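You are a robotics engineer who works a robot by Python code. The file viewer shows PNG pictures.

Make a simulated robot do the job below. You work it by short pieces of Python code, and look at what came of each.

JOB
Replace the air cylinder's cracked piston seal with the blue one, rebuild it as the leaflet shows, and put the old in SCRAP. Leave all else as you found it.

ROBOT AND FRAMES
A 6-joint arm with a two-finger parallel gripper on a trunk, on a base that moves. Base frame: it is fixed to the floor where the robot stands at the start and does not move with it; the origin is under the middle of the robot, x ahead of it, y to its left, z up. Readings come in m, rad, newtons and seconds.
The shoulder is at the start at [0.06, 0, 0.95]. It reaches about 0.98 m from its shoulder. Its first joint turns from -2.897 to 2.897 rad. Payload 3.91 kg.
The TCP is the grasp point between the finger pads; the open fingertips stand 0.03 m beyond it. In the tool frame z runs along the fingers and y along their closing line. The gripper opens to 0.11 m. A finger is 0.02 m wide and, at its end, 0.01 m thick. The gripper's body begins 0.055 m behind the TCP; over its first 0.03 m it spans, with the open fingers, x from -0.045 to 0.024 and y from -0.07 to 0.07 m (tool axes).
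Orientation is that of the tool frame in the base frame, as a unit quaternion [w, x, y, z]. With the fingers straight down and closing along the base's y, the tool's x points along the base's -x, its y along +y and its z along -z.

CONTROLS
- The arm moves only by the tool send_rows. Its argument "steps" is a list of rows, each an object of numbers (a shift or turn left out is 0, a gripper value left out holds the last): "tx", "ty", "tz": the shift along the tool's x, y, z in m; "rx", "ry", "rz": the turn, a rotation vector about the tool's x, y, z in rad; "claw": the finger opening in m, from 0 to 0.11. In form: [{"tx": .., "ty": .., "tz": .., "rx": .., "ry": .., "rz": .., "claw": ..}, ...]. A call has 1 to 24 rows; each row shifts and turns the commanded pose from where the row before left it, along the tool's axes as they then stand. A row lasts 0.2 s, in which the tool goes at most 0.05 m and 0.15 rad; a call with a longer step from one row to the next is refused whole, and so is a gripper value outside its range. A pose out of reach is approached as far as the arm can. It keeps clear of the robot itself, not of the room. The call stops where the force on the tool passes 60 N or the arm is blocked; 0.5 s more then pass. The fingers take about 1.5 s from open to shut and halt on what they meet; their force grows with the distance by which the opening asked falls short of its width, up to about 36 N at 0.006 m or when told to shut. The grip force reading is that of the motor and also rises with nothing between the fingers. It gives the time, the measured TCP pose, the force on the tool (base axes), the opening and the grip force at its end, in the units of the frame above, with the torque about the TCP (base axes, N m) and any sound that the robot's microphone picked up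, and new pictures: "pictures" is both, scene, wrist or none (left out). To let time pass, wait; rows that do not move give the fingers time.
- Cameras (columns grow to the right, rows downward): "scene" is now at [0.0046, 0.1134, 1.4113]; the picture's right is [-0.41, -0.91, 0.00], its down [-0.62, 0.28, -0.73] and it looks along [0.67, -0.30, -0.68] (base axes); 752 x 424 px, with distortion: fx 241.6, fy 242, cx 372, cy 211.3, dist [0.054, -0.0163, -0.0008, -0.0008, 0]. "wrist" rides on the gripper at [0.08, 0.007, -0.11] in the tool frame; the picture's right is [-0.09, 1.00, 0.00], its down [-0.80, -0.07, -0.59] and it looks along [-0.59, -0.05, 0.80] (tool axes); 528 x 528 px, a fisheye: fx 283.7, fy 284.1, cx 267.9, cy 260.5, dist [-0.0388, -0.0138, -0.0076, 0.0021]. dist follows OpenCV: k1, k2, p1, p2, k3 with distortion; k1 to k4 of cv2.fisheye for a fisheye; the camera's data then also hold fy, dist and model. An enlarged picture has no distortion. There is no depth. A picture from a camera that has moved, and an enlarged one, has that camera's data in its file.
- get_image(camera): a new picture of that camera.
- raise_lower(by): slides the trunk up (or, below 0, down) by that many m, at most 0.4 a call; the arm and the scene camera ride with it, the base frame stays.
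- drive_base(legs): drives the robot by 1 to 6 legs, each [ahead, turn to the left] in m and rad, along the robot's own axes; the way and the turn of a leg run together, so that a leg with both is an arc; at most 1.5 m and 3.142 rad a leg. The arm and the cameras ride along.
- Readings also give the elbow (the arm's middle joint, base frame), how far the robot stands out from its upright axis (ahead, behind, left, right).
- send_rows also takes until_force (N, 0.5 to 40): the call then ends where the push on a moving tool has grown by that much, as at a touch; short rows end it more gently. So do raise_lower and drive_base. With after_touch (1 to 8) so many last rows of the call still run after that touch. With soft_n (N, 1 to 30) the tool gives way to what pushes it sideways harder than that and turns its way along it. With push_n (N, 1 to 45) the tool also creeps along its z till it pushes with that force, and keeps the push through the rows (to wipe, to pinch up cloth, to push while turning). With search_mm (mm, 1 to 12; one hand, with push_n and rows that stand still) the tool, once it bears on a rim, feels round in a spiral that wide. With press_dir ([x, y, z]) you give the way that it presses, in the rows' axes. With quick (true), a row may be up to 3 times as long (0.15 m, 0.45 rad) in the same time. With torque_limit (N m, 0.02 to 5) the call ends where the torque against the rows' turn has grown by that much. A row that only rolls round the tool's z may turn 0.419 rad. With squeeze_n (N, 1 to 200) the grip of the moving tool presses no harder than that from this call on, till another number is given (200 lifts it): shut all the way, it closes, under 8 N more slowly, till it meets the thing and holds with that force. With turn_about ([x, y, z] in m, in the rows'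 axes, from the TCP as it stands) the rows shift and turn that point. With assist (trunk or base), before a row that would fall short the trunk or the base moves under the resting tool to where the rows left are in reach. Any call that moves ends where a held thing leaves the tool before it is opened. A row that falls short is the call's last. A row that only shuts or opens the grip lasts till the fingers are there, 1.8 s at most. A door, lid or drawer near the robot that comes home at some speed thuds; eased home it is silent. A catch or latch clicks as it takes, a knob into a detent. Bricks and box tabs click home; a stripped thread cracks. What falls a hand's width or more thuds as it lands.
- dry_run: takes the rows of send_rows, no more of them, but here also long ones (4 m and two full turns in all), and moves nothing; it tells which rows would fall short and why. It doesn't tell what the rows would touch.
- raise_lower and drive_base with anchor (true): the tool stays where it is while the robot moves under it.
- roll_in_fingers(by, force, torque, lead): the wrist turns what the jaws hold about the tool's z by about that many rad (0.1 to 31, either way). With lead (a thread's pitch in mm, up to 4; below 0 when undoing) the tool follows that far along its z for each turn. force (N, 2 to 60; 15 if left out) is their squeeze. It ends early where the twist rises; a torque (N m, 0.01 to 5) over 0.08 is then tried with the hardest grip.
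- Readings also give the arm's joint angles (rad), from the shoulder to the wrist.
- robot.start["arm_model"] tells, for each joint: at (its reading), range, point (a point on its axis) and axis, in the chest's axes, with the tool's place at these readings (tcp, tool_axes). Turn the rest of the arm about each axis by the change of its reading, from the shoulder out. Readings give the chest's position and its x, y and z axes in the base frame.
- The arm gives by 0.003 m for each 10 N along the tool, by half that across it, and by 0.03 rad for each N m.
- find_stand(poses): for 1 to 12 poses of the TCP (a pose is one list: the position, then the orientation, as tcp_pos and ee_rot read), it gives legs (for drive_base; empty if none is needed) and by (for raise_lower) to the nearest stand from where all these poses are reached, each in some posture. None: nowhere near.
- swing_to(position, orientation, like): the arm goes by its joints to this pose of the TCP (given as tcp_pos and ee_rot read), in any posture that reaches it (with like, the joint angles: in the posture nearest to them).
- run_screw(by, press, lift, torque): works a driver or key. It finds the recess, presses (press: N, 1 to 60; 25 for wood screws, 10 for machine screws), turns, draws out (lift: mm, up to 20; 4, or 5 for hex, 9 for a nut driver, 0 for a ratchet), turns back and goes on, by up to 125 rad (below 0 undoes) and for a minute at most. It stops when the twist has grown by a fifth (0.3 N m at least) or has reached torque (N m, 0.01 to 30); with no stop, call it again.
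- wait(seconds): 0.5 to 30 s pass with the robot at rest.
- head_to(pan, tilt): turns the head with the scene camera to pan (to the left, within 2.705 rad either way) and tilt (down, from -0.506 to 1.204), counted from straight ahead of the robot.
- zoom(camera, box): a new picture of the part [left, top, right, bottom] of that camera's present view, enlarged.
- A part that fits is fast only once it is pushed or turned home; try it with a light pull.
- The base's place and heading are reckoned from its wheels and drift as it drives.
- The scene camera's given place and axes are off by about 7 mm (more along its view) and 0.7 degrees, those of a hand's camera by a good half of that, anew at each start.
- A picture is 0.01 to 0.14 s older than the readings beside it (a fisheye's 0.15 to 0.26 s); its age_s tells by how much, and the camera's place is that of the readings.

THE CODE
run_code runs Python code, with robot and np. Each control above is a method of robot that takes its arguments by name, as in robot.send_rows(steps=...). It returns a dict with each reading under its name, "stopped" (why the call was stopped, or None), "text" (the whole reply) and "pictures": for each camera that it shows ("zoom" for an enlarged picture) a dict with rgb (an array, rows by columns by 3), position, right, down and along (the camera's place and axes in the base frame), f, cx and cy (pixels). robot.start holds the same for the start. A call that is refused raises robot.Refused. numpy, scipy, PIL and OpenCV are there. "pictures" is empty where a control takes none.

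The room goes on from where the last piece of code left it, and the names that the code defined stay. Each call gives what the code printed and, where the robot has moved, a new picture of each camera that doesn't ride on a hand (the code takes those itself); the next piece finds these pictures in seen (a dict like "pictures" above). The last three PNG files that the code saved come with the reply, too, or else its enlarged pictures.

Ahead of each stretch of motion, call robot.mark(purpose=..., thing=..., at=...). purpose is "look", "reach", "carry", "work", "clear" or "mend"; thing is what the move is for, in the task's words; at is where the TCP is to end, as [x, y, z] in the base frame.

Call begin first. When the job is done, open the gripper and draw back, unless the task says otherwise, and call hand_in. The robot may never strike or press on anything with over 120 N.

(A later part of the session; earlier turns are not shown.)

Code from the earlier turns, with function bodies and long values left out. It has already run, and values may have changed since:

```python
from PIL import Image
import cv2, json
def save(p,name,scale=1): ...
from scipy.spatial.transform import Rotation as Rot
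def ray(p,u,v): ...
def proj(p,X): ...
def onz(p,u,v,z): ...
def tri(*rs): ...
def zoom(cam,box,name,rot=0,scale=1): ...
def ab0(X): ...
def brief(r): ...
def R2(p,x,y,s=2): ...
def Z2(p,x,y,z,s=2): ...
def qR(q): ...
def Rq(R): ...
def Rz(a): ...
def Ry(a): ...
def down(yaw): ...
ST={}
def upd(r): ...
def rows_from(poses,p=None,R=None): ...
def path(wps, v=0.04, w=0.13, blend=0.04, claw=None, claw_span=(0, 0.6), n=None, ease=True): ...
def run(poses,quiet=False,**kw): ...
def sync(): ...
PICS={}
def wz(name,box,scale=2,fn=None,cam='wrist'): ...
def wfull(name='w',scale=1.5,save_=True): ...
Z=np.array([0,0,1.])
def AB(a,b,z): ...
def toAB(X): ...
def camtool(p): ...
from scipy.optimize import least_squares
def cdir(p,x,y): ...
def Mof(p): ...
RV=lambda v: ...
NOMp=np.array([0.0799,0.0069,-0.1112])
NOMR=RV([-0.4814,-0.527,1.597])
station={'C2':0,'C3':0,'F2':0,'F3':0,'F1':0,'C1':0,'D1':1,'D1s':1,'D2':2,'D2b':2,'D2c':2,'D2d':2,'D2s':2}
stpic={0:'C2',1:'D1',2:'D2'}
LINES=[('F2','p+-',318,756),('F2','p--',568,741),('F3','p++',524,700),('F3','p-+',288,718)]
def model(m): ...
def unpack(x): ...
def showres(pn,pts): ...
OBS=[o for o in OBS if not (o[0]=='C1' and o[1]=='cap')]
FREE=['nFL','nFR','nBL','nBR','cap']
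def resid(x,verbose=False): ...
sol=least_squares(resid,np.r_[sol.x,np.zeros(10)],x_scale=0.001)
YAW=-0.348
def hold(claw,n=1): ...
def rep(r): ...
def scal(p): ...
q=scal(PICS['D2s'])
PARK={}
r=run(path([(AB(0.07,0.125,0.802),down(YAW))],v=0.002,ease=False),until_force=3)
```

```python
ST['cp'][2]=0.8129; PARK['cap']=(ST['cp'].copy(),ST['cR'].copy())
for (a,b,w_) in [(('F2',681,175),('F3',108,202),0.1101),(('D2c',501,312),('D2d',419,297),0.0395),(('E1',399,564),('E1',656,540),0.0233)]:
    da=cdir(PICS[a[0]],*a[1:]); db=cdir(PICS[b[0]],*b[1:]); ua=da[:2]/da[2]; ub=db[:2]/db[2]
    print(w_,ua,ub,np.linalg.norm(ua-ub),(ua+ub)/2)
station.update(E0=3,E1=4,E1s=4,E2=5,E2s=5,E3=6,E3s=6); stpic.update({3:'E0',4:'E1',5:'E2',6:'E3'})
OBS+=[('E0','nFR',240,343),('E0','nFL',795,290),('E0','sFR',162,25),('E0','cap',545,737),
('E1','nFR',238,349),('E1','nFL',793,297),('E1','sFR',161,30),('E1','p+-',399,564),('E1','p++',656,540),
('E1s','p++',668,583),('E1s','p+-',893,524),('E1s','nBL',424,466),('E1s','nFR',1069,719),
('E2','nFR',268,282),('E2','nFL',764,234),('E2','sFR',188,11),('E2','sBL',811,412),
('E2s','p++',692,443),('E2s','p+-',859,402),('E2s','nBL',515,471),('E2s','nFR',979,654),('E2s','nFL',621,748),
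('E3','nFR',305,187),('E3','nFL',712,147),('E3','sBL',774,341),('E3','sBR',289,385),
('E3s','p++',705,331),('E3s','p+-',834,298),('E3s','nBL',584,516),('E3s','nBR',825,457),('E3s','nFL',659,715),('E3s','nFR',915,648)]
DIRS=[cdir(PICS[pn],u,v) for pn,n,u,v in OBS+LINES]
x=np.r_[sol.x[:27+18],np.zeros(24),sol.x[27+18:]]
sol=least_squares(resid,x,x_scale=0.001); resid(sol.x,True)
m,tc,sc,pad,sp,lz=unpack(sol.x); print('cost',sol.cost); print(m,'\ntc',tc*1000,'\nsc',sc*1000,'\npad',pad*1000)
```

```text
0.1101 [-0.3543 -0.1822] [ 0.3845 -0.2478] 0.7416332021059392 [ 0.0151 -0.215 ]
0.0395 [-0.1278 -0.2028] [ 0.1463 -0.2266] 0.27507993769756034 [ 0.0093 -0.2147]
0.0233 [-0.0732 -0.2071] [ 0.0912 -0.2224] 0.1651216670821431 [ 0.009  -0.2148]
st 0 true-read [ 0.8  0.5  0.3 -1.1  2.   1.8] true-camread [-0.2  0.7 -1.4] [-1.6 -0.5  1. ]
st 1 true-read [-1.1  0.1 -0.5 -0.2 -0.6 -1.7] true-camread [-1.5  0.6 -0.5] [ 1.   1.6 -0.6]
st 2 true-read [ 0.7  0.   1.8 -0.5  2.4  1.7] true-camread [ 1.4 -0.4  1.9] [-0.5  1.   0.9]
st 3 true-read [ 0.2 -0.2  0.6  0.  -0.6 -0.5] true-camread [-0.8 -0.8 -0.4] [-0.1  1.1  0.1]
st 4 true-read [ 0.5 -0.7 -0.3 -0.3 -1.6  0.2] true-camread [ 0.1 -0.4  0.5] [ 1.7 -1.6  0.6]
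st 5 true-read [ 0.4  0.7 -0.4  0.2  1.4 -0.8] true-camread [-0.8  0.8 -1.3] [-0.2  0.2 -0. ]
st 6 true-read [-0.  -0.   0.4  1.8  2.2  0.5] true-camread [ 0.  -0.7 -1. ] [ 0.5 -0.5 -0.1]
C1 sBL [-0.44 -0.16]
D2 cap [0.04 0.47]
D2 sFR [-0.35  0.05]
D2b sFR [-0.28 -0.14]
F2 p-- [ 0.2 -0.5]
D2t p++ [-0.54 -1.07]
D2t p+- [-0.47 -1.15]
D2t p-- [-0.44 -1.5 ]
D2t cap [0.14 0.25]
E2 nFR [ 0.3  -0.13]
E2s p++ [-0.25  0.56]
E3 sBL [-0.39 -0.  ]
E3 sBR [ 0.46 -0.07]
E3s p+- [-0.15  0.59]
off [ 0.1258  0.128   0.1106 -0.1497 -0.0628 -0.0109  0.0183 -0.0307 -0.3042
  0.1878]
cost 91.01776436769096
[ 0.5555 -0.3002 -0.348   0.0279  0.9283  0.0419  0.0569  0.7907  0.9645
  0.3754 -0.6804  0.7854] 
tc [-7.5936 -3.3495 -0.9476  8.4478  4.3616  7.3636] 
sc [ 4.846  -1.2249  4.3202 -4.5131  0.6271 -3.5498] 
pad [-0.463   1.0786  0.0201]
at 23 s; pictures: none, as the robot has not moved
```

```python
station.update(D2t=7,E2s=8,E3s=9); stpic.update({7:'D2',8:'E2',9:'E3'})
STALE={1:np.array([.003,.003,.0015]),2:np.array([.0008,.0008,.003]),3:np.array([.0008,.0008,.002]),5:np.array([.0008,.0008,.002]),6:np.array([.0008,.0008,.002])}
def resid(x,verbose=False):
    off=x[-2*len(FREE):].reshape(-1,2)
    m,tc,sc,pad,sp,lz=unpack(x); D=model(m); out=list(off.ravel()/0.00025)
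    for n,o in zip(FREE,off): D[n]=D[n]+np.r_[o,0]
    cp=NOMp+tc[:3]; cR=NOMR@RV(tc[3:]); T={}
    for k,n in stpic.items():
        p=PICS[n]; tp=p['tp']+sp[k,:3]; tR=RV(sp[k,3:])@p['tR']; T[k]=(tp,tR); sg=STALE.get(k,0.0008)
        out+=list(sp[k,:3]/sg)+list(sp[k,3:]/0.002)
        R2_=Mof(p)@NOMR.T; p2=p['position']-R2_@NOMp
        out+=list((tp-p2)/sg)+list(Rot.from_matrix(tR@R2_.T).as_rotvec()/0.002)
        if verbose: print('st',k,'true-read',np.round(sp[k]*1000,1),'true-camread',np.round((tp-p2)*1000,1),np.round(Rot.from_matrix(tR@R2_.T).as_rotvec()*1000,1),'true',tp)
    out+=list(tc[:3]/0.004)+list(tc[3:]/0.007)+list(sc[:3]/0.006)+list(sc[3:]/0.01)+list(pad/np.array([0.0003,0.001,0.0002]))
    for i,(pn,n,u,v) in enumerate(OBS+LINES):
        p=PICS[pn]; tp,tR=T[station[pn]]
        if n[0]=='p':
            zz=0.03+pad[2] if i<len(OBS) else lz[i-len(OBS)]
            X=tp+tR@np.array([(0.01+pad[0])*(1 if n[1]=='+' else -1),(p['w']/2+pad[1])*(1 if n[2]=='+' else -1),zz])
        else: X=D[n]
        if p['cam']=='wrist': o=tp+tR@cp; M=tR@cR
        else: o=PICS['C1']['position']+sc[:3]; M=RV(sc[3:])@Mof(PICS['C1'])
        c=M.T@(X-o); f=p['f']*p['scale']; d=DIRS[i]
        e=(c[:2]/c[2]-d[:2]/d[2])*c[2]
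        sg=np.hypot(1.2*c[2]/f,0.00025 if n[0]=='p' else 0.0006 if n=='seal' else 0.00007)
        out+=list(e/sg)
        if verbose and np.abs(e/sg).max()>1.5: print(pn,n,np.round(e*1000,2))
    if verbose: print('off',off.ravel()*1000)
    return np.array(out)
x=np.r_[sol.x[:27+42],np.zeros(18),sol.x[27+42:]]
sol=least_squares(resid,x,x_scale=0.001); resid(sol.x,True)
m,tc,sc,pad,sp,lz=unpack(sol.x); print('cost',sol.cost); print(m,'\ntc',tc*1000,'\nsc',sc*1000,'\npad',pad*1000)
cov=np.linalg.inv(sol.jac.T@sol.jac); print(np.round(np.sqrt(np.diag(cov))[:27]*1000,2))
D=model(m)
def zon(p,x,y,xy):
    o,d=R2(p,x,y,p['scale']); t=((xy[:2]-o[:2])@d[:2])/(d[:2]@d[:2]); return (o+t*d)[2]
q=scal(PICS['D2t']); vd=(D['cap']-q['position'])*[1,1,0]; vd/=np.linalg.norm(vd)
print('nut dia',np.linalg.norm(Z2(q,316,490,m[4])-Z2(q,535,490,m[4])),'bush dia',np.linalg.norm(Z2(q,614,670,.918)-Z2(q,866,670,.918)),'stem',np.linalg.norm(Z2(q,369,595,.908)-Z2(q,497,595,.908)))
print('nut head bottom',zon(q,427,600,D['nBL']-vd*0.0118),'stem bottom',zon(q,432,637,D['nBL']-vd*0.007),'bush top',zon(q,741,645,D['cap']),'bush bottom',zon(q,741,812,D['cap']-vd*0.0137),'cap bottom',zon(q,741,580,D['cap']-vd*0.0118))
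print('rod top',zon(scal(PICS['E3s']),745,502,D['cap']))
```

```text
st 0 true-read [ 0.2  0.2  0.5 -0.3  1.1  1. ] true-camread [-0.8  0.3 -1.2] [-0.8 -1.3  0.2] true [ 0.3047 -0.5014  1.0168]
st 1 true-read [-1.5 -0.1  0.5  0.1 -1.3 -1.3] true-camread [-1.9  0.4  0.5] [ 1.3  0.9 -0.2] true [ 0.487  -0.3655  1.0441]
st 2 true-read [ 0.4  0.3  3.8 -0.8  2.7  1.5] true-camread [ 1.1 -0.1  3.9] [-0.9  1.2  0.6] true [ 0.5504 -0.2921  1.0113]
st 3 true-read [ 0.1 -0.1  1.4  0.  -0.5 -0.4] true-camread [-0.9 -0.7  0.5] [-0.1  1.2  0.2] true [ 0.5541 -0.3002  0.9775]
st 4 true-read [ 0.6 -0.7 -0.2 -1.  -0.8  0. ] true-camread [ 0.2 -0.3  0.6] [ 1.  -0.8  0.5] true [ 0.5537 -0.2999  0.9774]
st 5 true-read [ 0.5  0.8 -0.8 -0.1  1.1 -0.8] true-camread [-0.7  0.8 -1.6] [-0.5 -0.2 -0. ] true [ 0.5541 -0.3003  1.001 ]
st 6 true-read [-0.   0.1 -0.2  0.8  0.7  0.6] true-camread [ 0.  -0.6 -1.7] [-0.5 -2.  -0. ] true [ 0.5544 -0.2999  1.0487]
st 7 true-read [-0.2 -0.   0.2  0.   0.8  0.4] true-camread [ 0.5 -0.4  0.3] [-0.  -0.7 -0.5] true [ 0.5498 -0.2924  1.0077]
st 8 true-read [ 0.4  0.5 -0.   0.3  0.6 -0.4] true-camread [-0.8  0.5 -0.9] [-0.1 -0.6  0.3] true [ 0.554  -0.3006  1.0018]
st 9 true-read [-0.2  0.1  0.8  0.5  1.4  0.4] true-camread [-0.2 -0.7 -0.7] [-0.8 -1.3 -0.2] true [ 0.5542 -0.2999  1.0497]
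D2 cap [0.02 0.27]
off [ 0.0486  0.0326  0.0705 -0.1309  0.0465 -0.0894  0.0012  0.0058 -0.2453
  0.0647]
cost 41.91298358081644
[ 0.5559 -0.3003 -0.3473  0.0281  0.9275  0.0421  0.0571  0.7897  0.9637
  0.3756 -0.6813  0.7845] 
tc [-7.6034 -3.541  -0.0506  7.7472  4.9754  7.0703] 
sc [ 1.5295 -0.8601  4.5676 -4.8073 -2.8395 -1.1528] 
pad [-0.3663  1.0039  0.0047]
[0.38 0.29 1.75 0.11 0.59 0.12 0.15 0.89 0.65 0.79 1.96 2.13 0.22 0.21
 0.41 1.09 1.26 1.19 1.25 0.95 1.12 1.54 1.71 1.72 0.09 0.09 0.2 ]
nut dia 0.02448074517552317 bush dia 0.02791531373986353 stem 0.014635112719779811
nut head bottom 0.9183186595843406 stem bottom 0.9057880932703937 bush top 0.9180612830568675 bush bottom 0.9056482067088493 cap bottom 0.9437695291431654
rod top 0.9531945393551644
at 23 s; pictures: none, as the robot has not moved
```

```python
om=np.array([2.3,2.6,3.8])*1e-3
ST['cp']=ST['cp']+np.array([0,0.0012,0]); ST['cR']=RV(om)@ST['cR']; PARK['cap']=(ST['cp'].copy(),ST['cR'].copy())
YAW=-0.3473; C=np.array([0.5559,-0.3003,0.]); A=np.array([np.cos(YAW),np.sin(YAW),0]); B=np.array([-np.sin(YAW),np.cos(YAW),0])
S_=0.028; NUT={'FL':(-S_,S_),'FR':(-S_,-S_),'BL':(S_,S_),'BR':(S_,-S_)}
def dn(rho=0): return down(YAW-rho)
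def still(n=1,claw=None): return hold(claw,n)
def tail(ps,n=1): return ps+[(ps[-1][0],ps[-1][1],None)]*n
robot.mark(purpose='clear',thing='orange rod cap',at=list(ST['cp']+Z*0.03))
r=run(hold(0.036),quiet=True)
a,b,_=toAB(ST['cp'])
r=run(path([(AB(a,b,0.85),dn(0))],v=0.025,n=2,ease=False),quiet=True) if False else r
robot.mark(purpose='reach',thing='back left nut',at=list(AB(S_,S_,0.9497)))
ps=path([(AB(a,b,0.89),dn(0)),(AB(a,b,1.0),dn(0.9)),(AB(S_,S_,1.0),dn(2.4)),(AB(S_,S_,0.972),dn(2.6))],w=0.36,blend=[0.03,0.04,0.015])
try:
    r=run(tail(ps,2))
except robot.Refused as e: print('refused',e)
p=wz('H1',[170,110,370,310],2)
q=wz('H1s',[338,200,410,260],2,cam='scene')
```

```text
refused row 4 steps farther than a row can; nothing moved
at 24 s; pictures: scene, H1.png, H1s.png
```

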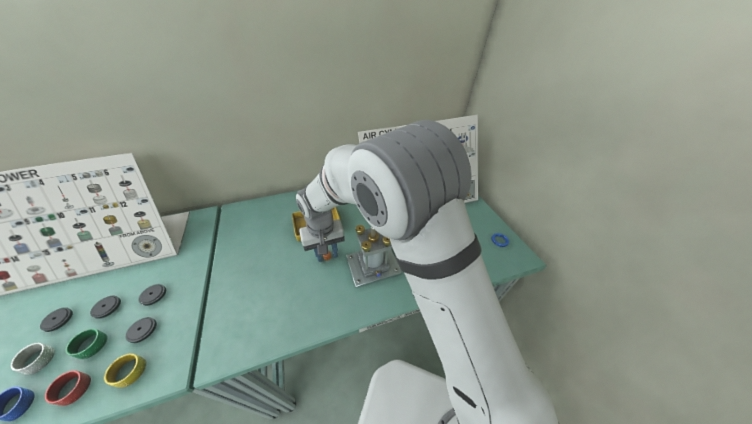

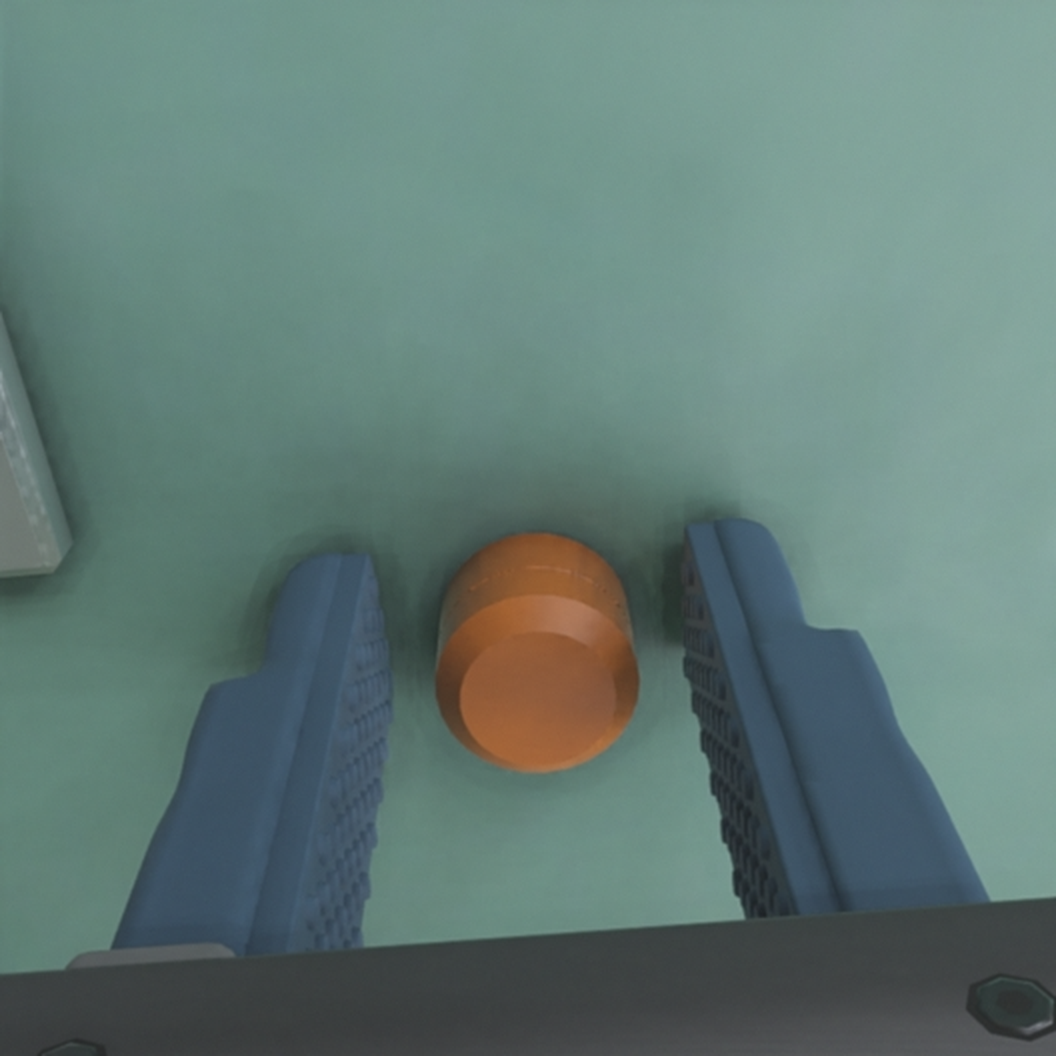

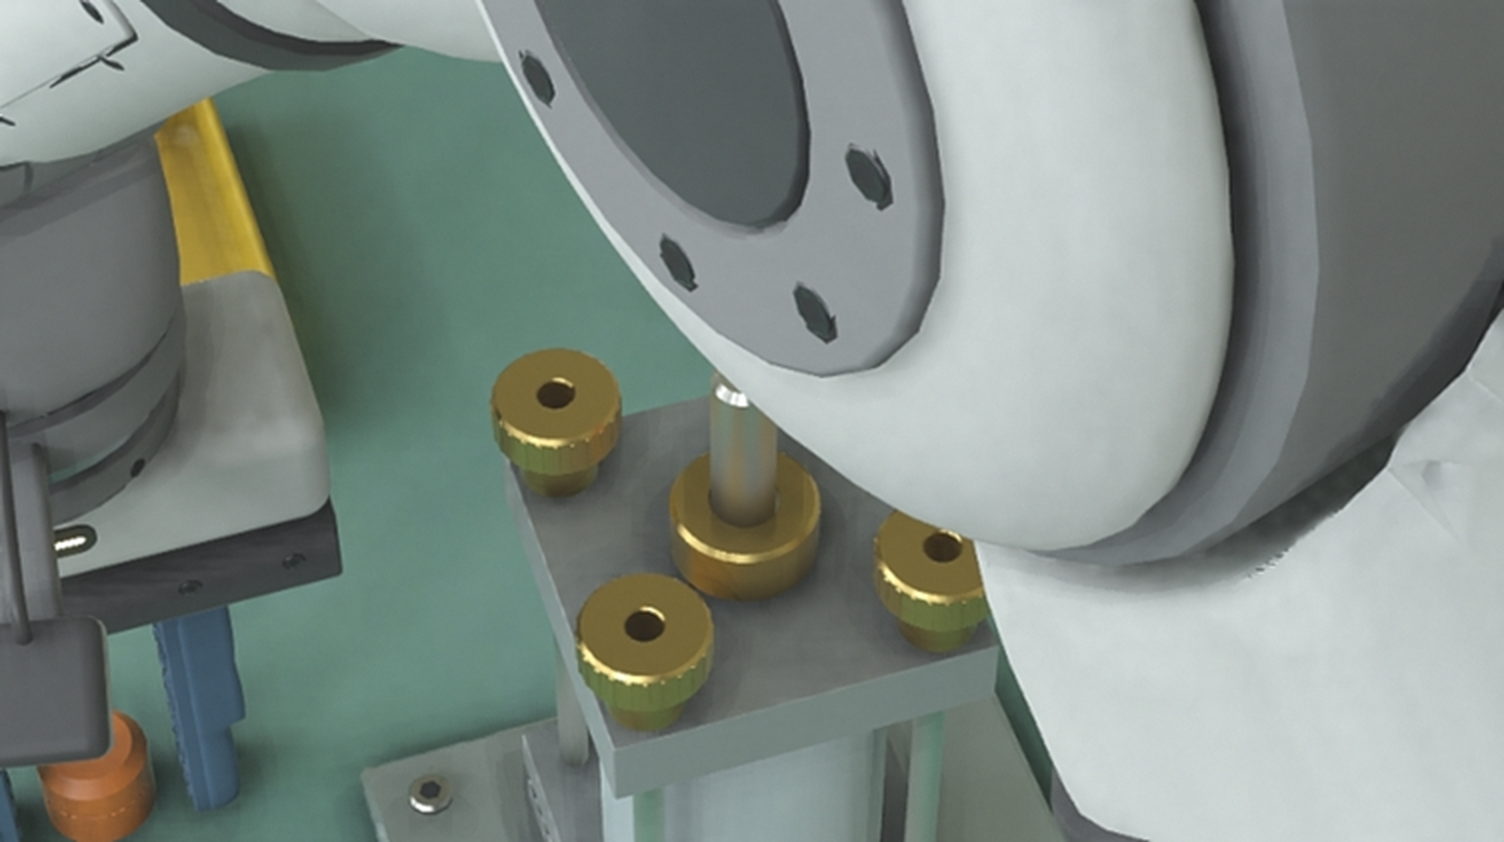

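```python
def wcal(p,tp=None,tR=None):
    m,tc,sc,pad,sp,lz=unpack(sol.x); p=dict(p)
    tp=p['tp'] if tp is None else tp; tR=p['tR'] if tR is None else tR
    M=tR@NOMR@RV(tc[3:]); p.update(position=tp+tR@(NOMp+tc[:3]),right=M[:,0],down=M[:,1],along=M[:,2]); return p
def wtool(p): return wcal(p,np.zeros(3),np.eye(3))
def px(p,X): return (proj(p,X)+0.5)*p['scale']-0.5
def overlay(p,cam,curves,fn,crop=None,up=1):
    s=p['scale']; im=cv2.resize(np.asarray(p['rgb']),None,fx=s,fy=s,interpolation=cv2.INTER_CUBIC).copy()
    for c,col in curves:
        for q in px(cam,c): cv2.circle(im,(int(round(q[0]*16)),int(round(q[1]*16))),14,col,-1,cv2.LINE_AA,4)
    if crop: im=im[crop[1]:crop[3],crop[0]:crop[2]]
    Image.fromarray(im).save(fn)
def circ(c,r,n=48,R=np.eye(3)): t=np.linspace(0,2*np.pi,n,endpoint=False); return np.array(c)+(np.stack([np.cos(t)*r,np.sin(t)*r,0*t],1))@R.T
ZN=0.9275; ZG=0.9497
robot.mark(purpose='reach',thing='back left nut',at=list(AB(S_,S_,ZG)))
a,b,_=toAB(ST['cp'])
r=run(tail(path([(AB(a,b,0.98),dn(0)),(AB(S_,S_,0.985),dn(0)),(AB(S_,S_,0.964),dn(0))],blend=[0.05,0.012]),2))
p=wz('H2',[190,130,350,290],2)
cam=wcal(p,ST['cp'],ST['cR'])
overlay(p,cam,[(circ(AB(*NUT[k],ZN),rr),(255,0,0)) for k in NUT for rr in (0.0035,0.0115)],'H2.png')
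```

```text
t 26.3 | stop None | AB [0.0295 0.0292 0.9639] err mm [ 1.8  0.6 -0.1] mrad [ 0.  0. -5.] | F [-0.1, 0.7, -0.8] M [-0.02, 0.01, -0.03] | w 0.0363 ff 0.1 | j [-0.827, 0.267, 0.0, 1.836, -0.002, 1.04, 0.168] ['mean force: [0.14, 0.24, -0.33]']
at 26 s; pictures: scene, H2.png
```

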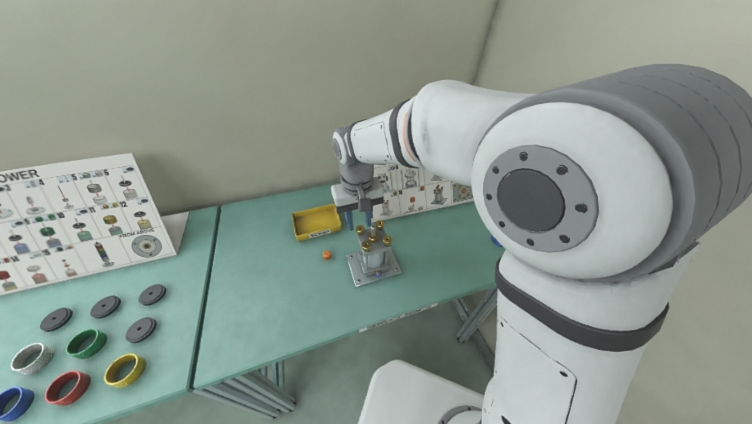

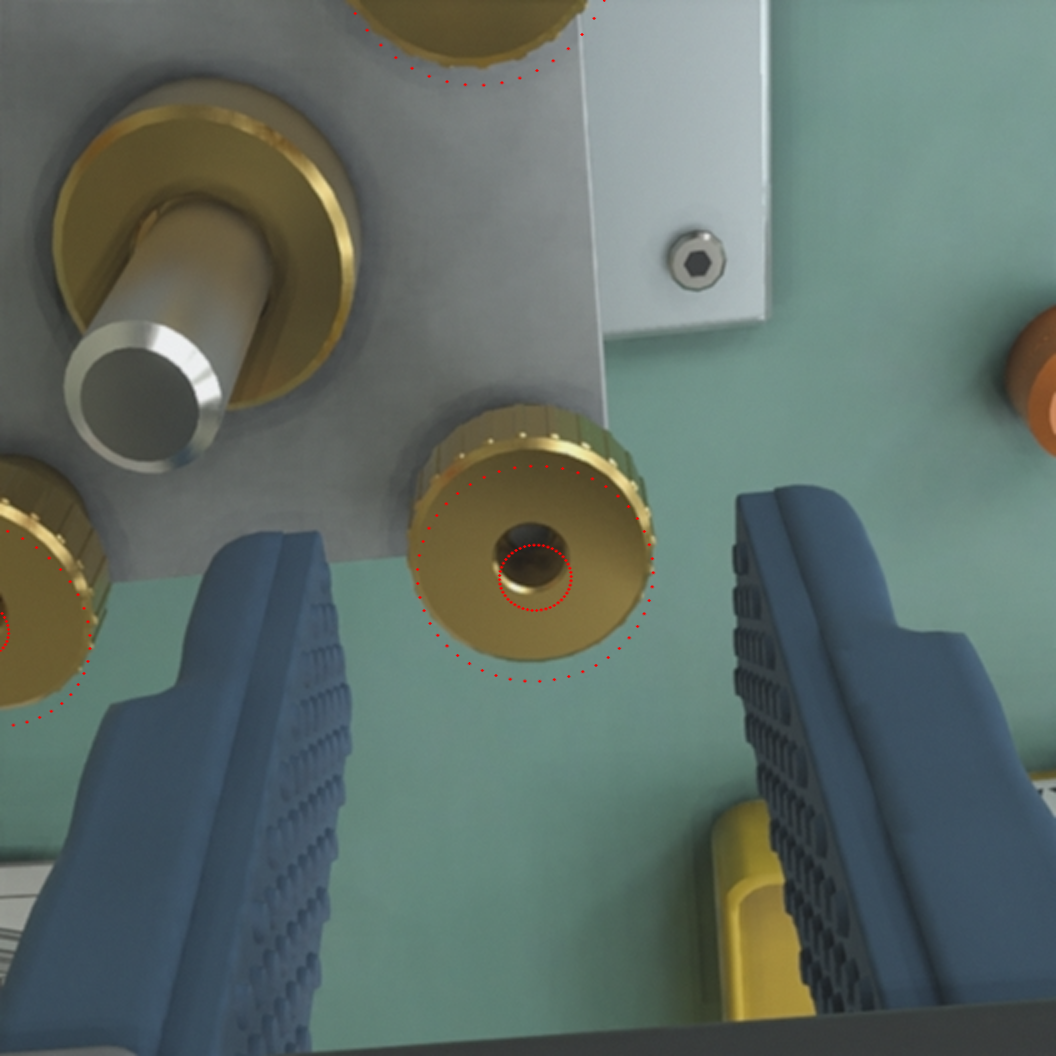

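```python
def wbox(X,half,tp=None,tR=None):
    p=wcal(dict(PICS['w']),ST['p'] if tp is None else tp,ST['R'] if tR is None else tR); u,v=proj(p,X)[0]
    u=np.clip(u,half,528-half); v=np.clip(v,half,528-half); return [u-half,v-half,u+half,v+half]
KP=model(unpack(sol.x)[0]); 
for n,o in zip(FREE,sol.x[-10:].reshape(-1,2)): KP[n]=KP[n]+np.r_[o,0]
def blob(p,cam,X,r_m=0.0028):
    # centre of a dark socket near the predicted place
    g=cv2.cvtColor(np.asarray(p['rgb']),cv2.COLOR_RGB2GRAY).astype(np.float32)
    u,v=proj(cam,X)[0]; rp=r_m*p['f']/((X-cam['position'])@cam['along'])
    if not(0<u<g.shape[1] and 0<v<g.shape[0]): return None
    k=cv2.GaussianBlur(g,(0,0),rp*0.45)-cv2.GaussianBlur(g,(0,0),rp*0.8)
    yy,xx=np.mgrid[:g.shape[0],:g.shape[1]]; k2=np.where(np.hypot(xx-u,yy-v)<rp*2,k,1e9); j,i=np.unravel_index(np.argmin(k2),k.shape)
    if min(i,j,g.shape[1]-1-i,g.shape[0]-1-j)<rp: return None
    for it in range(3):
        d=np.hypot(xx-i,yy-j); lo=np.median(g[d<max(1.2,rp*0.3)]); hi=np.median(g[(d>rp*0.85)&(d<rp*1.15)])
        w_=np.clip((hi-g)/(hi-lo+1e-6),0,1)*(d<rp*0.95); w_=np.clip((w_-0.25)*2,0,1); i,j=(w_*xx).sum()/w_.sum(),(w_*yy).sum()/w_.sum()
    return ((i+0.5)*p['scale']-0.5,(j+0.5)*p['scale']-0.5,hi-lo)
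def locate(obs,verbose=True):
    # obs: (pic, X, x, y); gives the true tool pose
    p0=obs[0][0]; ds=[cdir(o[0],o[2],o[3]) for o in obs]
    R2_=Mof(p0)@NOMR.T; p2=p0['position']-R2_@NOMp
    pm=(p0['tp']+p2)/2; Rm=RV(Rot.from_matrix(R2_@p0['tR'].T).as_rotvec()/2)@p0['tR']
    def f(x):
        out=list(x[:3]/0.0007)+list(x[3:]/0.0015)
        for o,d in zip(obs,ds):
            cam=wcal(o[0],pm+x[:3],RV(x[3:])@Rm) if o[0]['cam']=='wrist' else None
            c=np.array([(o[1]-cam['position'])@cam[k] for k in ('right','down','along')])
            out+=list((c[:2]/c[2]-d[:2]/d[2])*c[2]/np.hypot(1.0*c[2]/(o[0]['f']*o[0]['scale']),0.0001))
        return np.array(out)
    s=least_squares(f,np.zeros(6),x_scale=0.001); tp=pm+s.x[:3]; tR=RV(s.x[3:])@Rm
    if verbose:
        e=tp-ST['cp']; print('true AB',toAB(tp),'true-cmd mm (A,B,z)',np.round(np.array([e@A,e@B,e[2]])*1000,2),'rot',np.round(Rot.from_matrix(tR@ST['cR'].T).as_rotvec()*1000,1),'| from reading',np.round(s.x*1000,1),'res',np.round(s.fun[6:],1))
    return tp,tR
p=wz('H3',wbox(AB(-0.01,0,0.88),90),2)
cam=wcal(p)
for k in ['sFL','sFR','sBL','sBR']: print(k,px(cam,KP[k]),blob(p,cam,KP[k]))
```

```text
sFL [[890.6403 427.4157]] (np.float64(894.236338937709), np.float64(427.3289410427472), np.float32(33.0))
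sFR [[393.7859 486.4863]] (np.float64(399.5284535246718), np.float64(486.43712538040523), np.float32(33.5))
sBL [[902.8539 809.421 ]] (np.float64(905.6658948114676), np.float64(807.8912174559995), np.float32(80.0))
sBR [[491.8027 850.5644]] (np.float64(517.6394430170611), np.float64(851.8784871938329), np.float32(12.0))
at 26 s; pictures: H3.png
```

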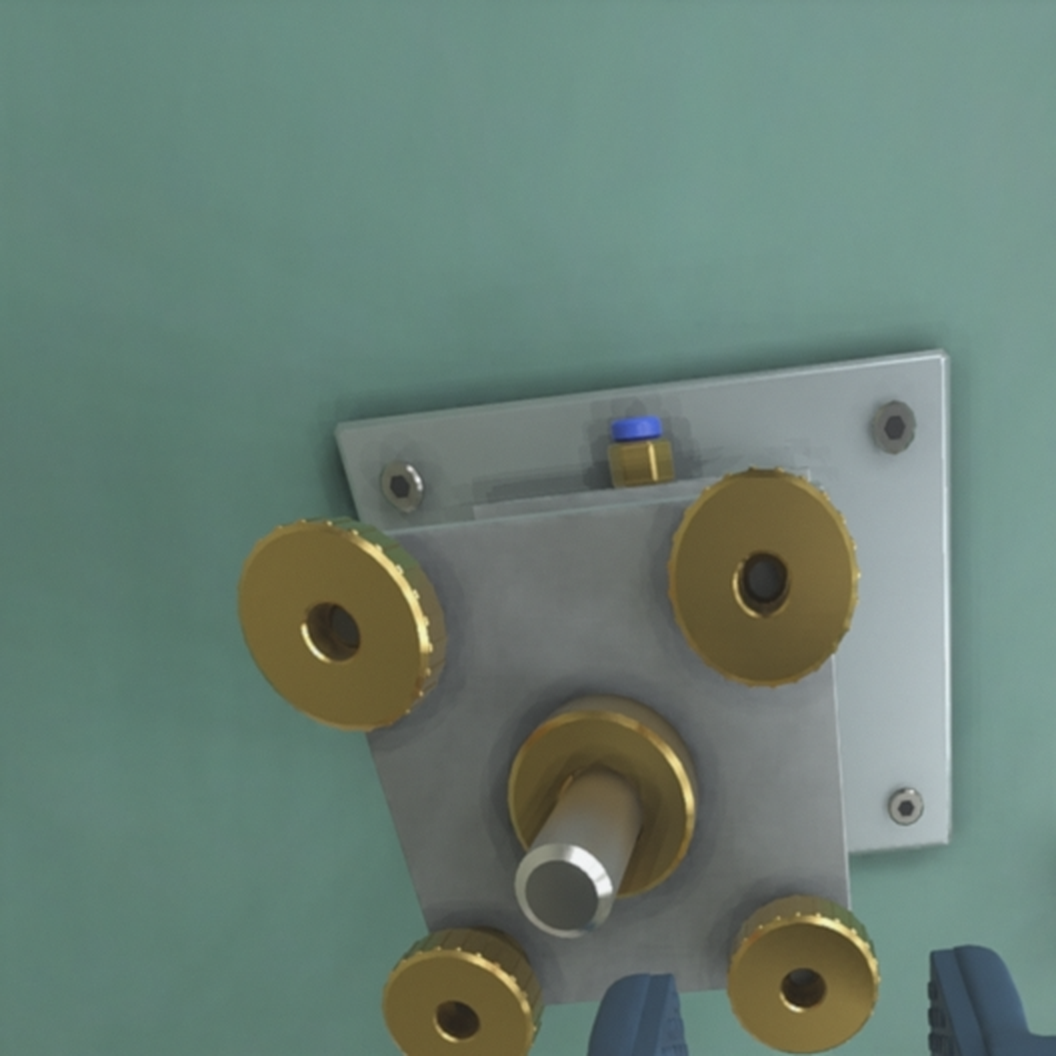

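```python
p=PICS['H3']
obs=[(p,KP['sFL'],894.2,427.3),(p,KP['sFR'],399.5,486.4),(p,KP['sBL'],905.7,807.9),(p,KP['nFR'],331,632),(p,KP['nFL'],762,584),(p,KP['nBR'],457,1021),(p,KP['nBL'],803,989),(PICS['H2'],KP['nBL'],532,558)]
tp,tR=locate(obs); print(toAB(KP['nBL']))
```

```text
true AB [0.0297 0.0283 0.9654] true-cmd mm (A,B,z) [1.68 0.33 1.36] rot [-0.2  1.2 -5.4] | from reading [-0.3 -0.   1.1  0.7  0.4 -0.6] res [-0.  -0.2  0.4 -0.1  0.2 -0.3 -0.2  0.4  1.3 -0.8 -0.4  0.4  0.   0.8
 -1.1 -0.1]
[0.0282 0.028  0.9275]
at 26 s; pictures: none, as the robot has not moved
```

```python
ST['cp']=tp.copy()
r=run(tail(path([(AB(0.0282,0.028,0.958),dn(0)),(AB(0.0282,0.028,ZG),dn(0))],v=0.008,blend=0.004,claw=0.032),2))
p=wz('H4',[200,160,340,300],2)
cam=wcal(p,ST['cp'],ST['cR'])
overlay(p,cam,[(circ(KP['nBL'],rr),(255,0,0)) for rr in (0.0035,0.0115)],'H4.png')
q=wz('H4s',[340,212,390,252],2,cam='scene')
```

```text
t 27.6 | stop None | AB [0.0271 0.0279 0.9505] err mm [-1.   0.3  0.8] mrad [ 0.  0. -5.] | F [0.1, -0.7, 0.2] M [-0.01, 0.01, 0.02] | w 0.0321 ff 0.1 | j [-0.827, 0.278, 0.0, 1.868, -0.002, 1.0, 0.166] ['mean force: [-0.26, 0.23, 0.2]']
at 28 s; pictures: scene, H4.png, H4s.png
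```

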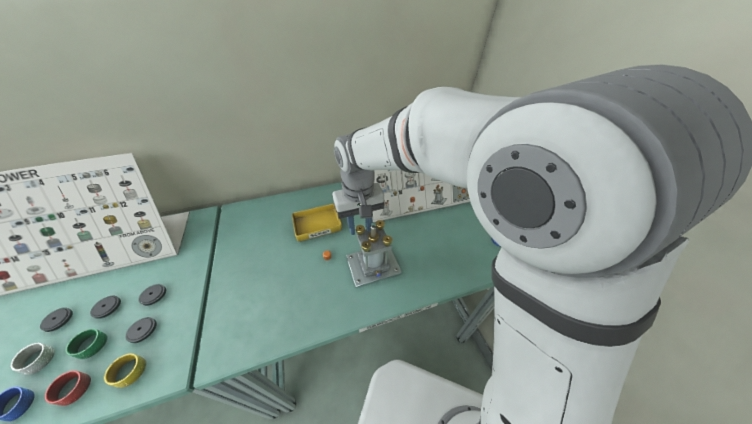

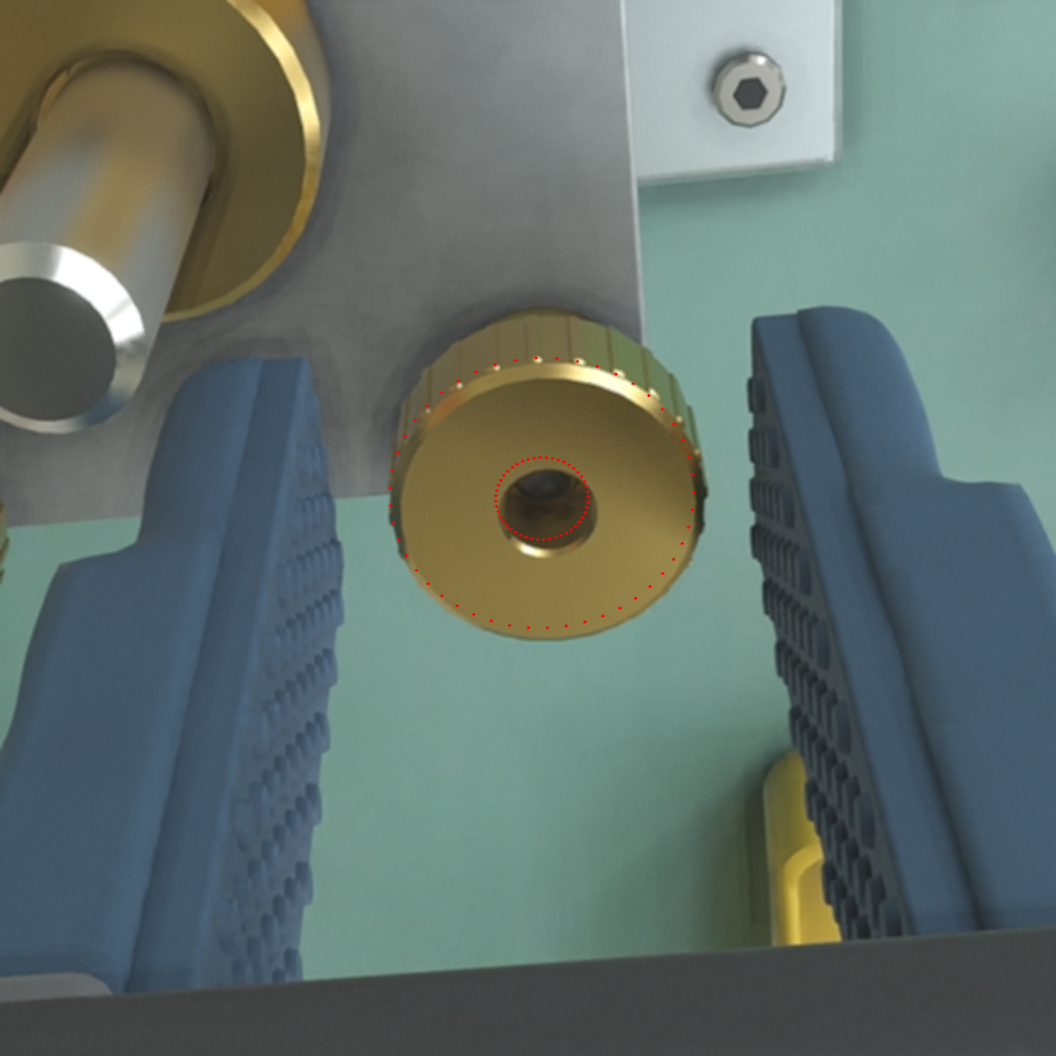

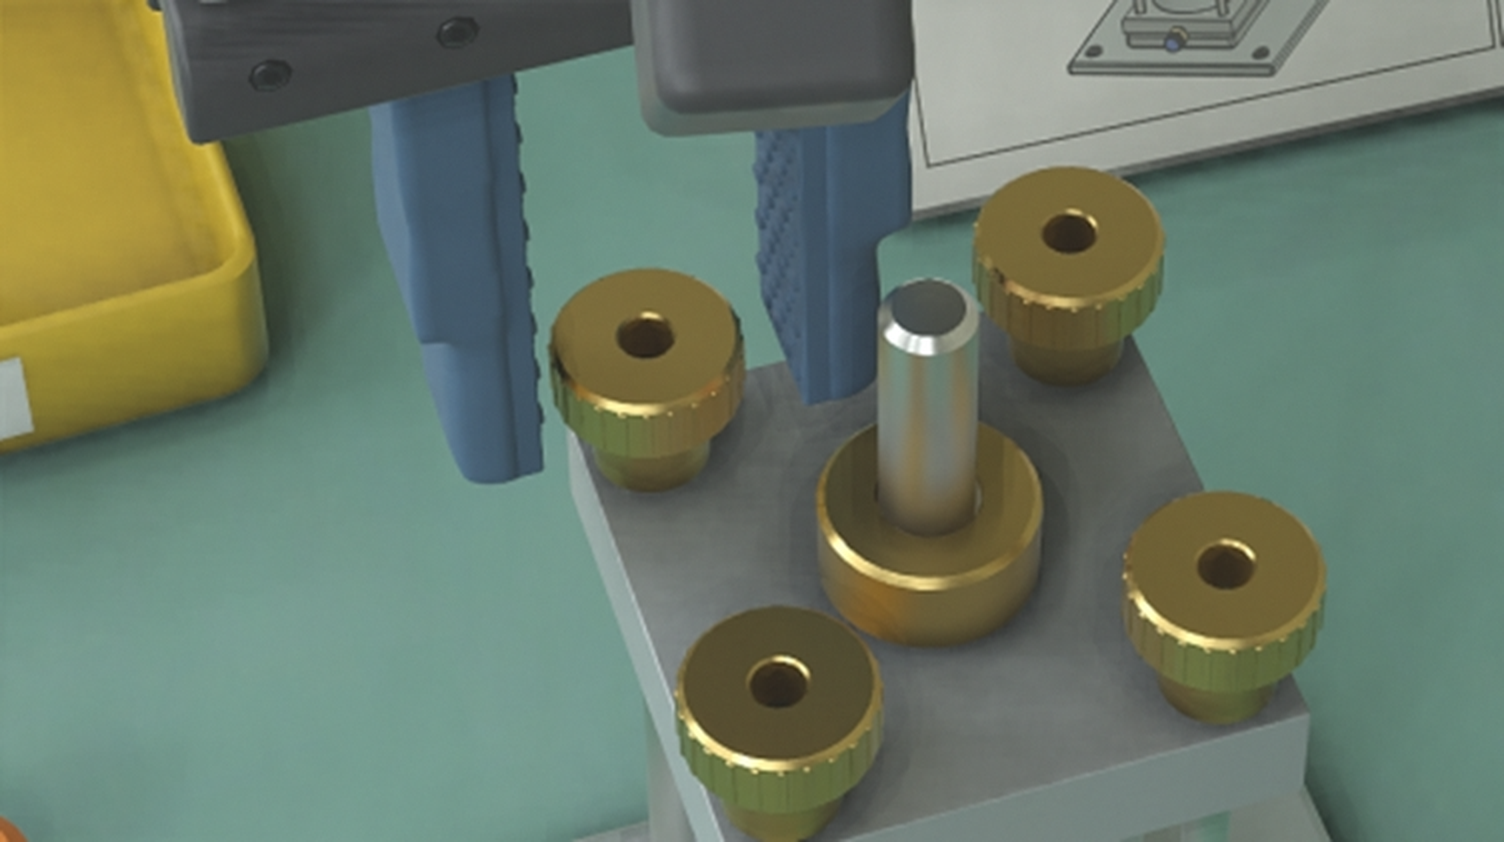

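```python
def autoloc(name,X=None,half=90,extra=(),verbose=True,thr=22):
    p=wz(name,wbox(AB(0,0,0.80) if X is None else X,half),2); cam=wcal(p); obs=[]
    for k in ['sFL','sFR','sBL','sBR']:
        b=blob(p,cam,KP[k]); q=px(cam,KP[k])[0]
        if b is not None and b[2]>thr and np.hypot(b[0]-q[0],b[1]-q[1])<0.003*p['f']*2/((KP[k]-cam['position'])@cam['along']): obs.append((p,KP[k],b[0],b[1]))
    if verbose: print('screws',[(round(o[2]),round(o[3])) for o in obs])
    return locate(obs+list(extra),verbose)
tp,tR=autoloc('H5',extra=[(PICS['H4'],KP['nBL'],547,513)])
ST['cp']=ST['cp']-A*0.001
robot.mark(purpose='work',thing='back left nut',at=list(AB(S_,S_,ZG+0.01)))
r=run([(AB(0.0282,0.028,ZG),dn(0),0.0)]+[(AB(0.0282,0.028,ZG),dn(0),None)]*4,squeeze_n=25)
r=upd(robot.roll_in_fingers(by=-6.28,force=25,torque=0.8,lead=-1.0)); print(r['text'])
p=wz('H6',[200,160,340,300],2)
q=wz('H6s',[340,212,390,252],2,cam='scene')
```

```text
screws [(835, 427), (301, 490), (846, 833)]
true AB [0.0269 0.0277 0.9497] true-cmd mm (A,B,z) [-1.27 -0.28 -0.02] rot [-0.6  1.9 -5. ] | from reading [ 0.2 -0.  -0.1  0.2  0.3  0.2] res [-0.3 -0.1  0.4  0.  -0.1 -0.5  0.   0.3]
t 29.2 | stop None | AB [0.0273 0.0284 0.9504] err mm [-0.7  0.7  0.7] mrad [ 0.  2. -5.] | F [-1.9, 2.3, 1.2] M [-0.05, 0.02, 0.01] | w 0.023 ff 21.5 | j [-0.827, 0.279, 0.0, 1.864, -0.002, 1.002, 0.166] ['mean force: [-1.88, 2.19, 0.8]']
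time: 83.5
tcp_pos: [0.5987, -0.2879, 0.9538]
ee_rot: [0.0, 0.951, -0.307, 0.013]
ft_force: [-0.3, 1.4, 1.0]
moment: [0.01, -0.01, -0.05]
width: 0.0229
finger_force: 23.1
joint angles: [-0.82, 0.279, 0.0, 1.854, -0.002, 0.984, -2.71]
elbow: [0.2657, -0.2207, 1.3244]
trunk travel left (down, up): [-0.375, 0.235]
robot x, y, heading: [0.0906, -0.14, -1.014]
stands out: [0.489, 0.26, 0.414, 0.263]
chest position: [0.0897, -0.142, 0.9482]
chest axes: [[0.5276, -0.8495, 0.0], [0.8495, 0.5276, -0.0001], [0.0001, 0.0, 1.0]]
head pan, tilt: [0.351, 0.799]
fingers rolled: -5.986
strokes: 6
stopped: the arm has no room for the strokes
at 83 s; pictures: scene, H5.png, H6.png, H6s.png
```

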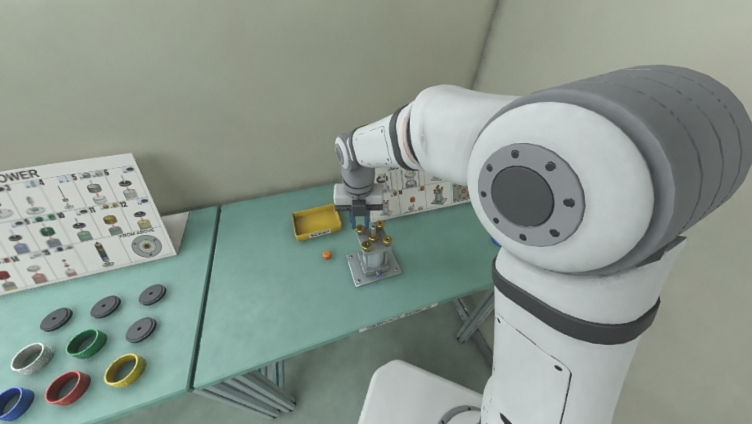

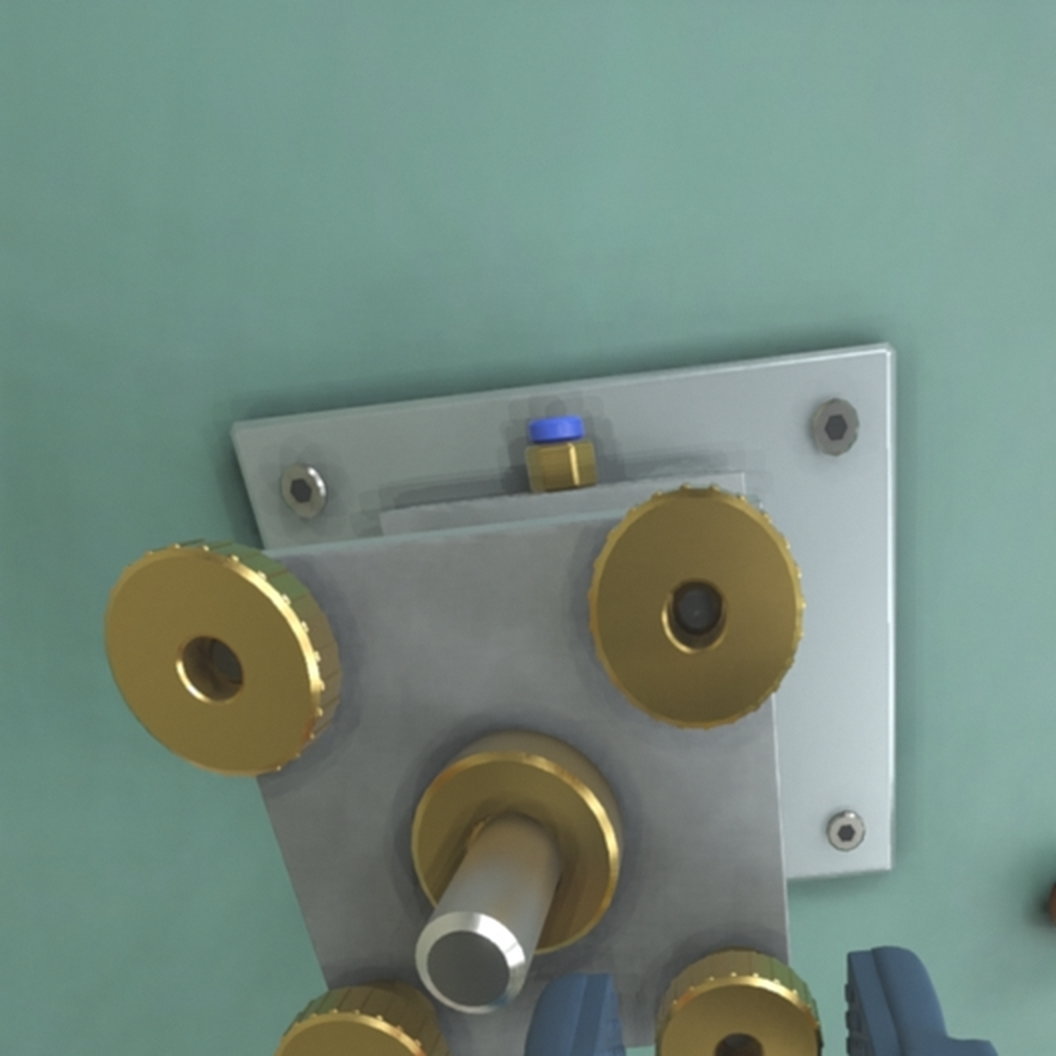

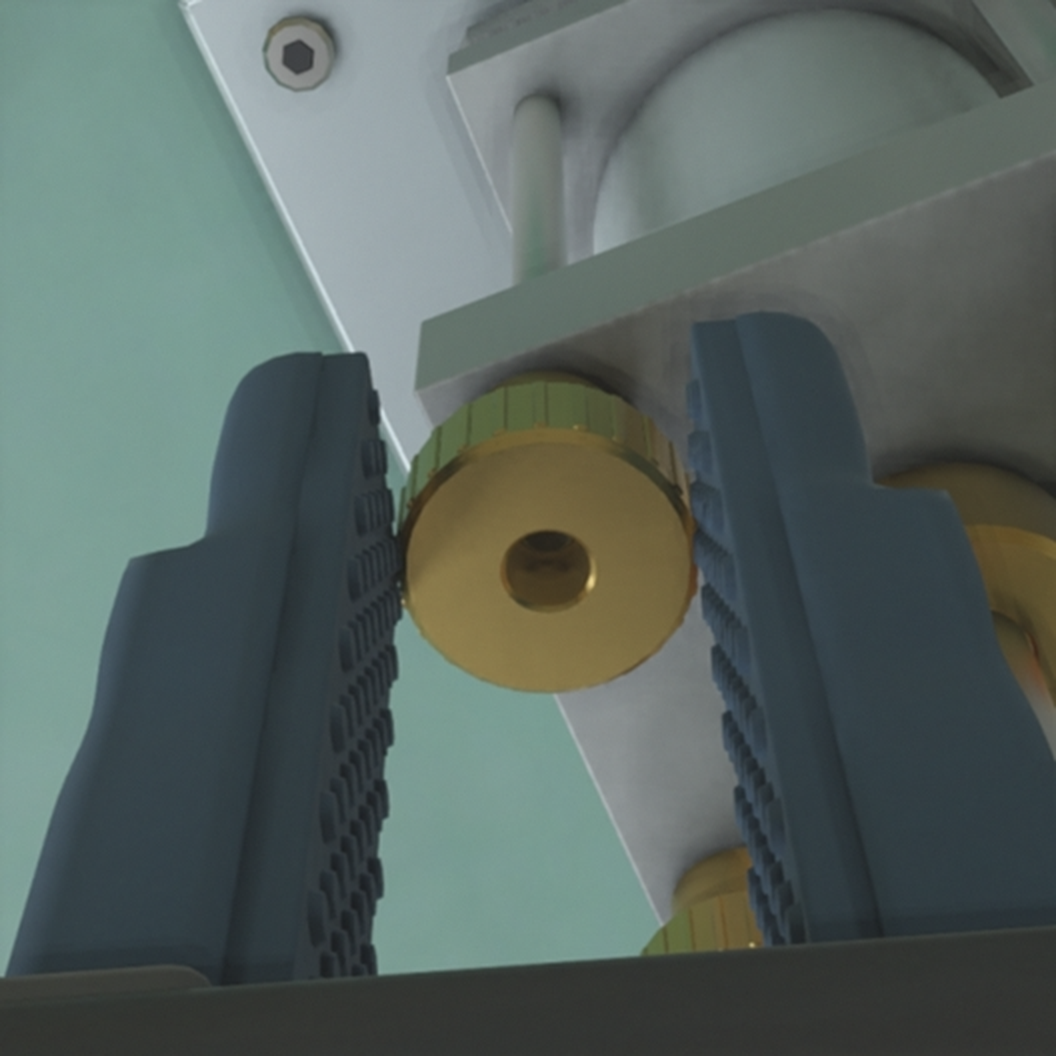

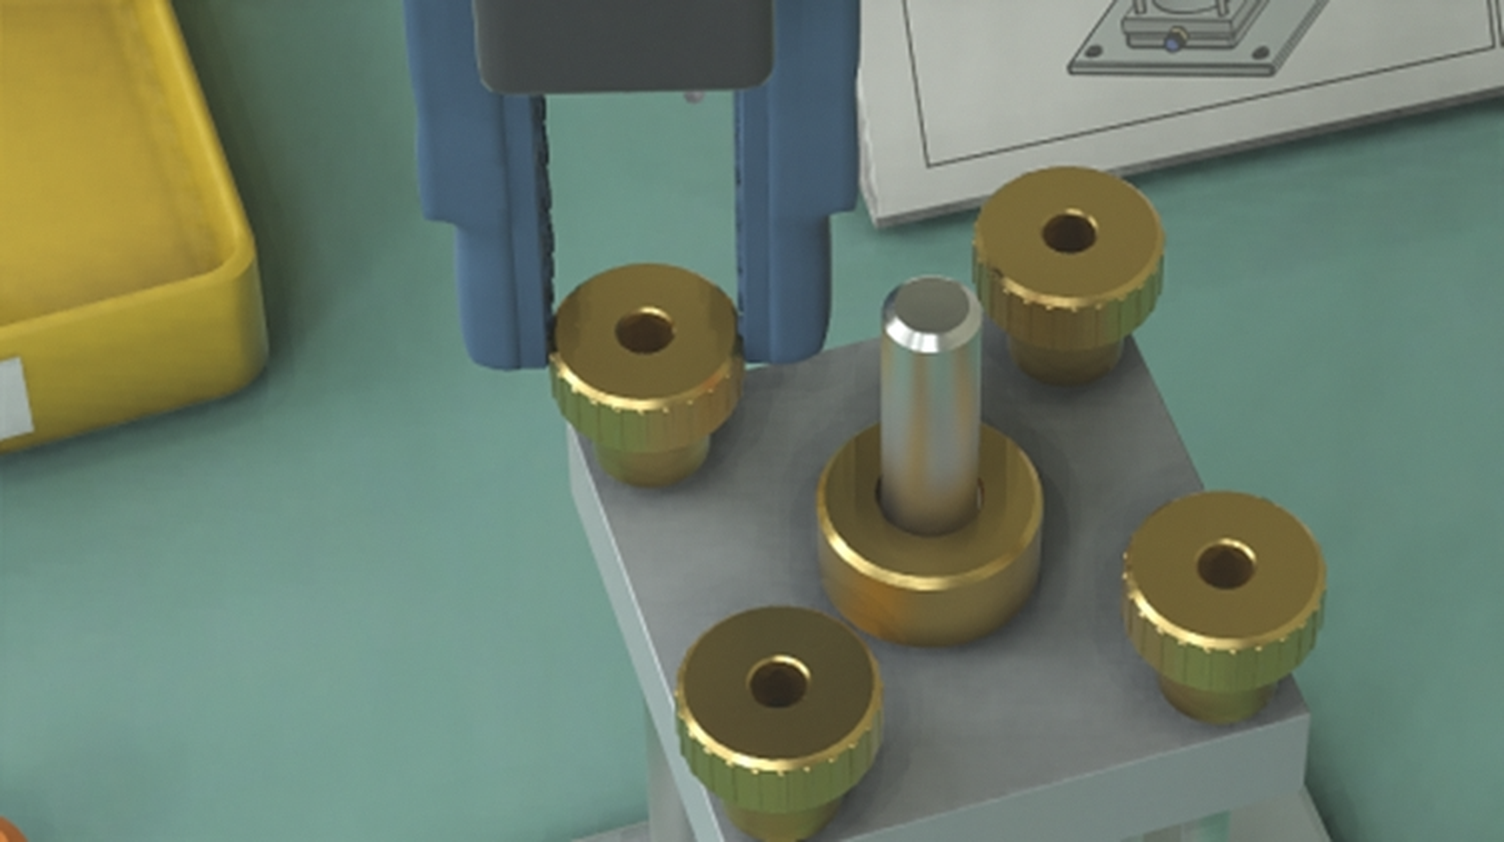

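```python
sync()
print(toAB(ST['p']),Rot.from_matrix(ST['R']@dn(-2.87).T).as_rotvec())
tp,tR=autoloc('H7',half=100)
print('tip',toAB(tp+tR[:,2]*0.027))
def stpose(k):
    m,tc,sc,pad,sp,lz=unpack(sol.x); q=PICS[stpic[k]]; return q['tp']+sp[k,:3],RV(sp[k,3:])@q['tR']
rs=[R2(wcal(PICS[n],*stpose(station[n])),x,y) for n,x,y in [('D1',757,491),('D2b',788,631),('E0',785,275),('E3',707,138)]]
X,e=tri(*rs); print('tie rod top',toAB(X),e)
for n,x,y in [('D1',757,491),('D2b',788,631),('E0',785,275),('E3',707,138)]: print(zon(wcal(PICS[n],*stpose(station[n])),x,y,KP['nFL']))
print('rise',zon(scal(PICS['H6s']),645,330,KP['nBL'])-zon(scal(PICS['H4s']),645,335.5,KP['nBL']))
```

```text
[0.036  0.0262 0.9538] [-0.0079 -0.0248 -0.0056]
screws [(172, 543), (650, 342)]
true AB [0.0345 0.0258 0.9531] true-cmd mm (A,B,z) [-1.5  -0.4  -0.71] rot [ 0.3  0.5 -2.5] | from reading [-0.5  0.5 -0.2 -0.1  0.5 -2.9] res [-0.7 -2.5  0.6  2.5]
tip [0.0352 0.0258 0.9261]
tie rod top [-0.0283  0.0279  0.9232] [0.00013722275884581756, 4.913690393082399e-05, 0.00014994138335810736, 0.00012588483435968441]
0.9226393168936013
0.9219999966843672
0.9215024084666604
0.9213994276999421
rise 0.0011003300745033862
at 83 s; pictures: H7.png
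```

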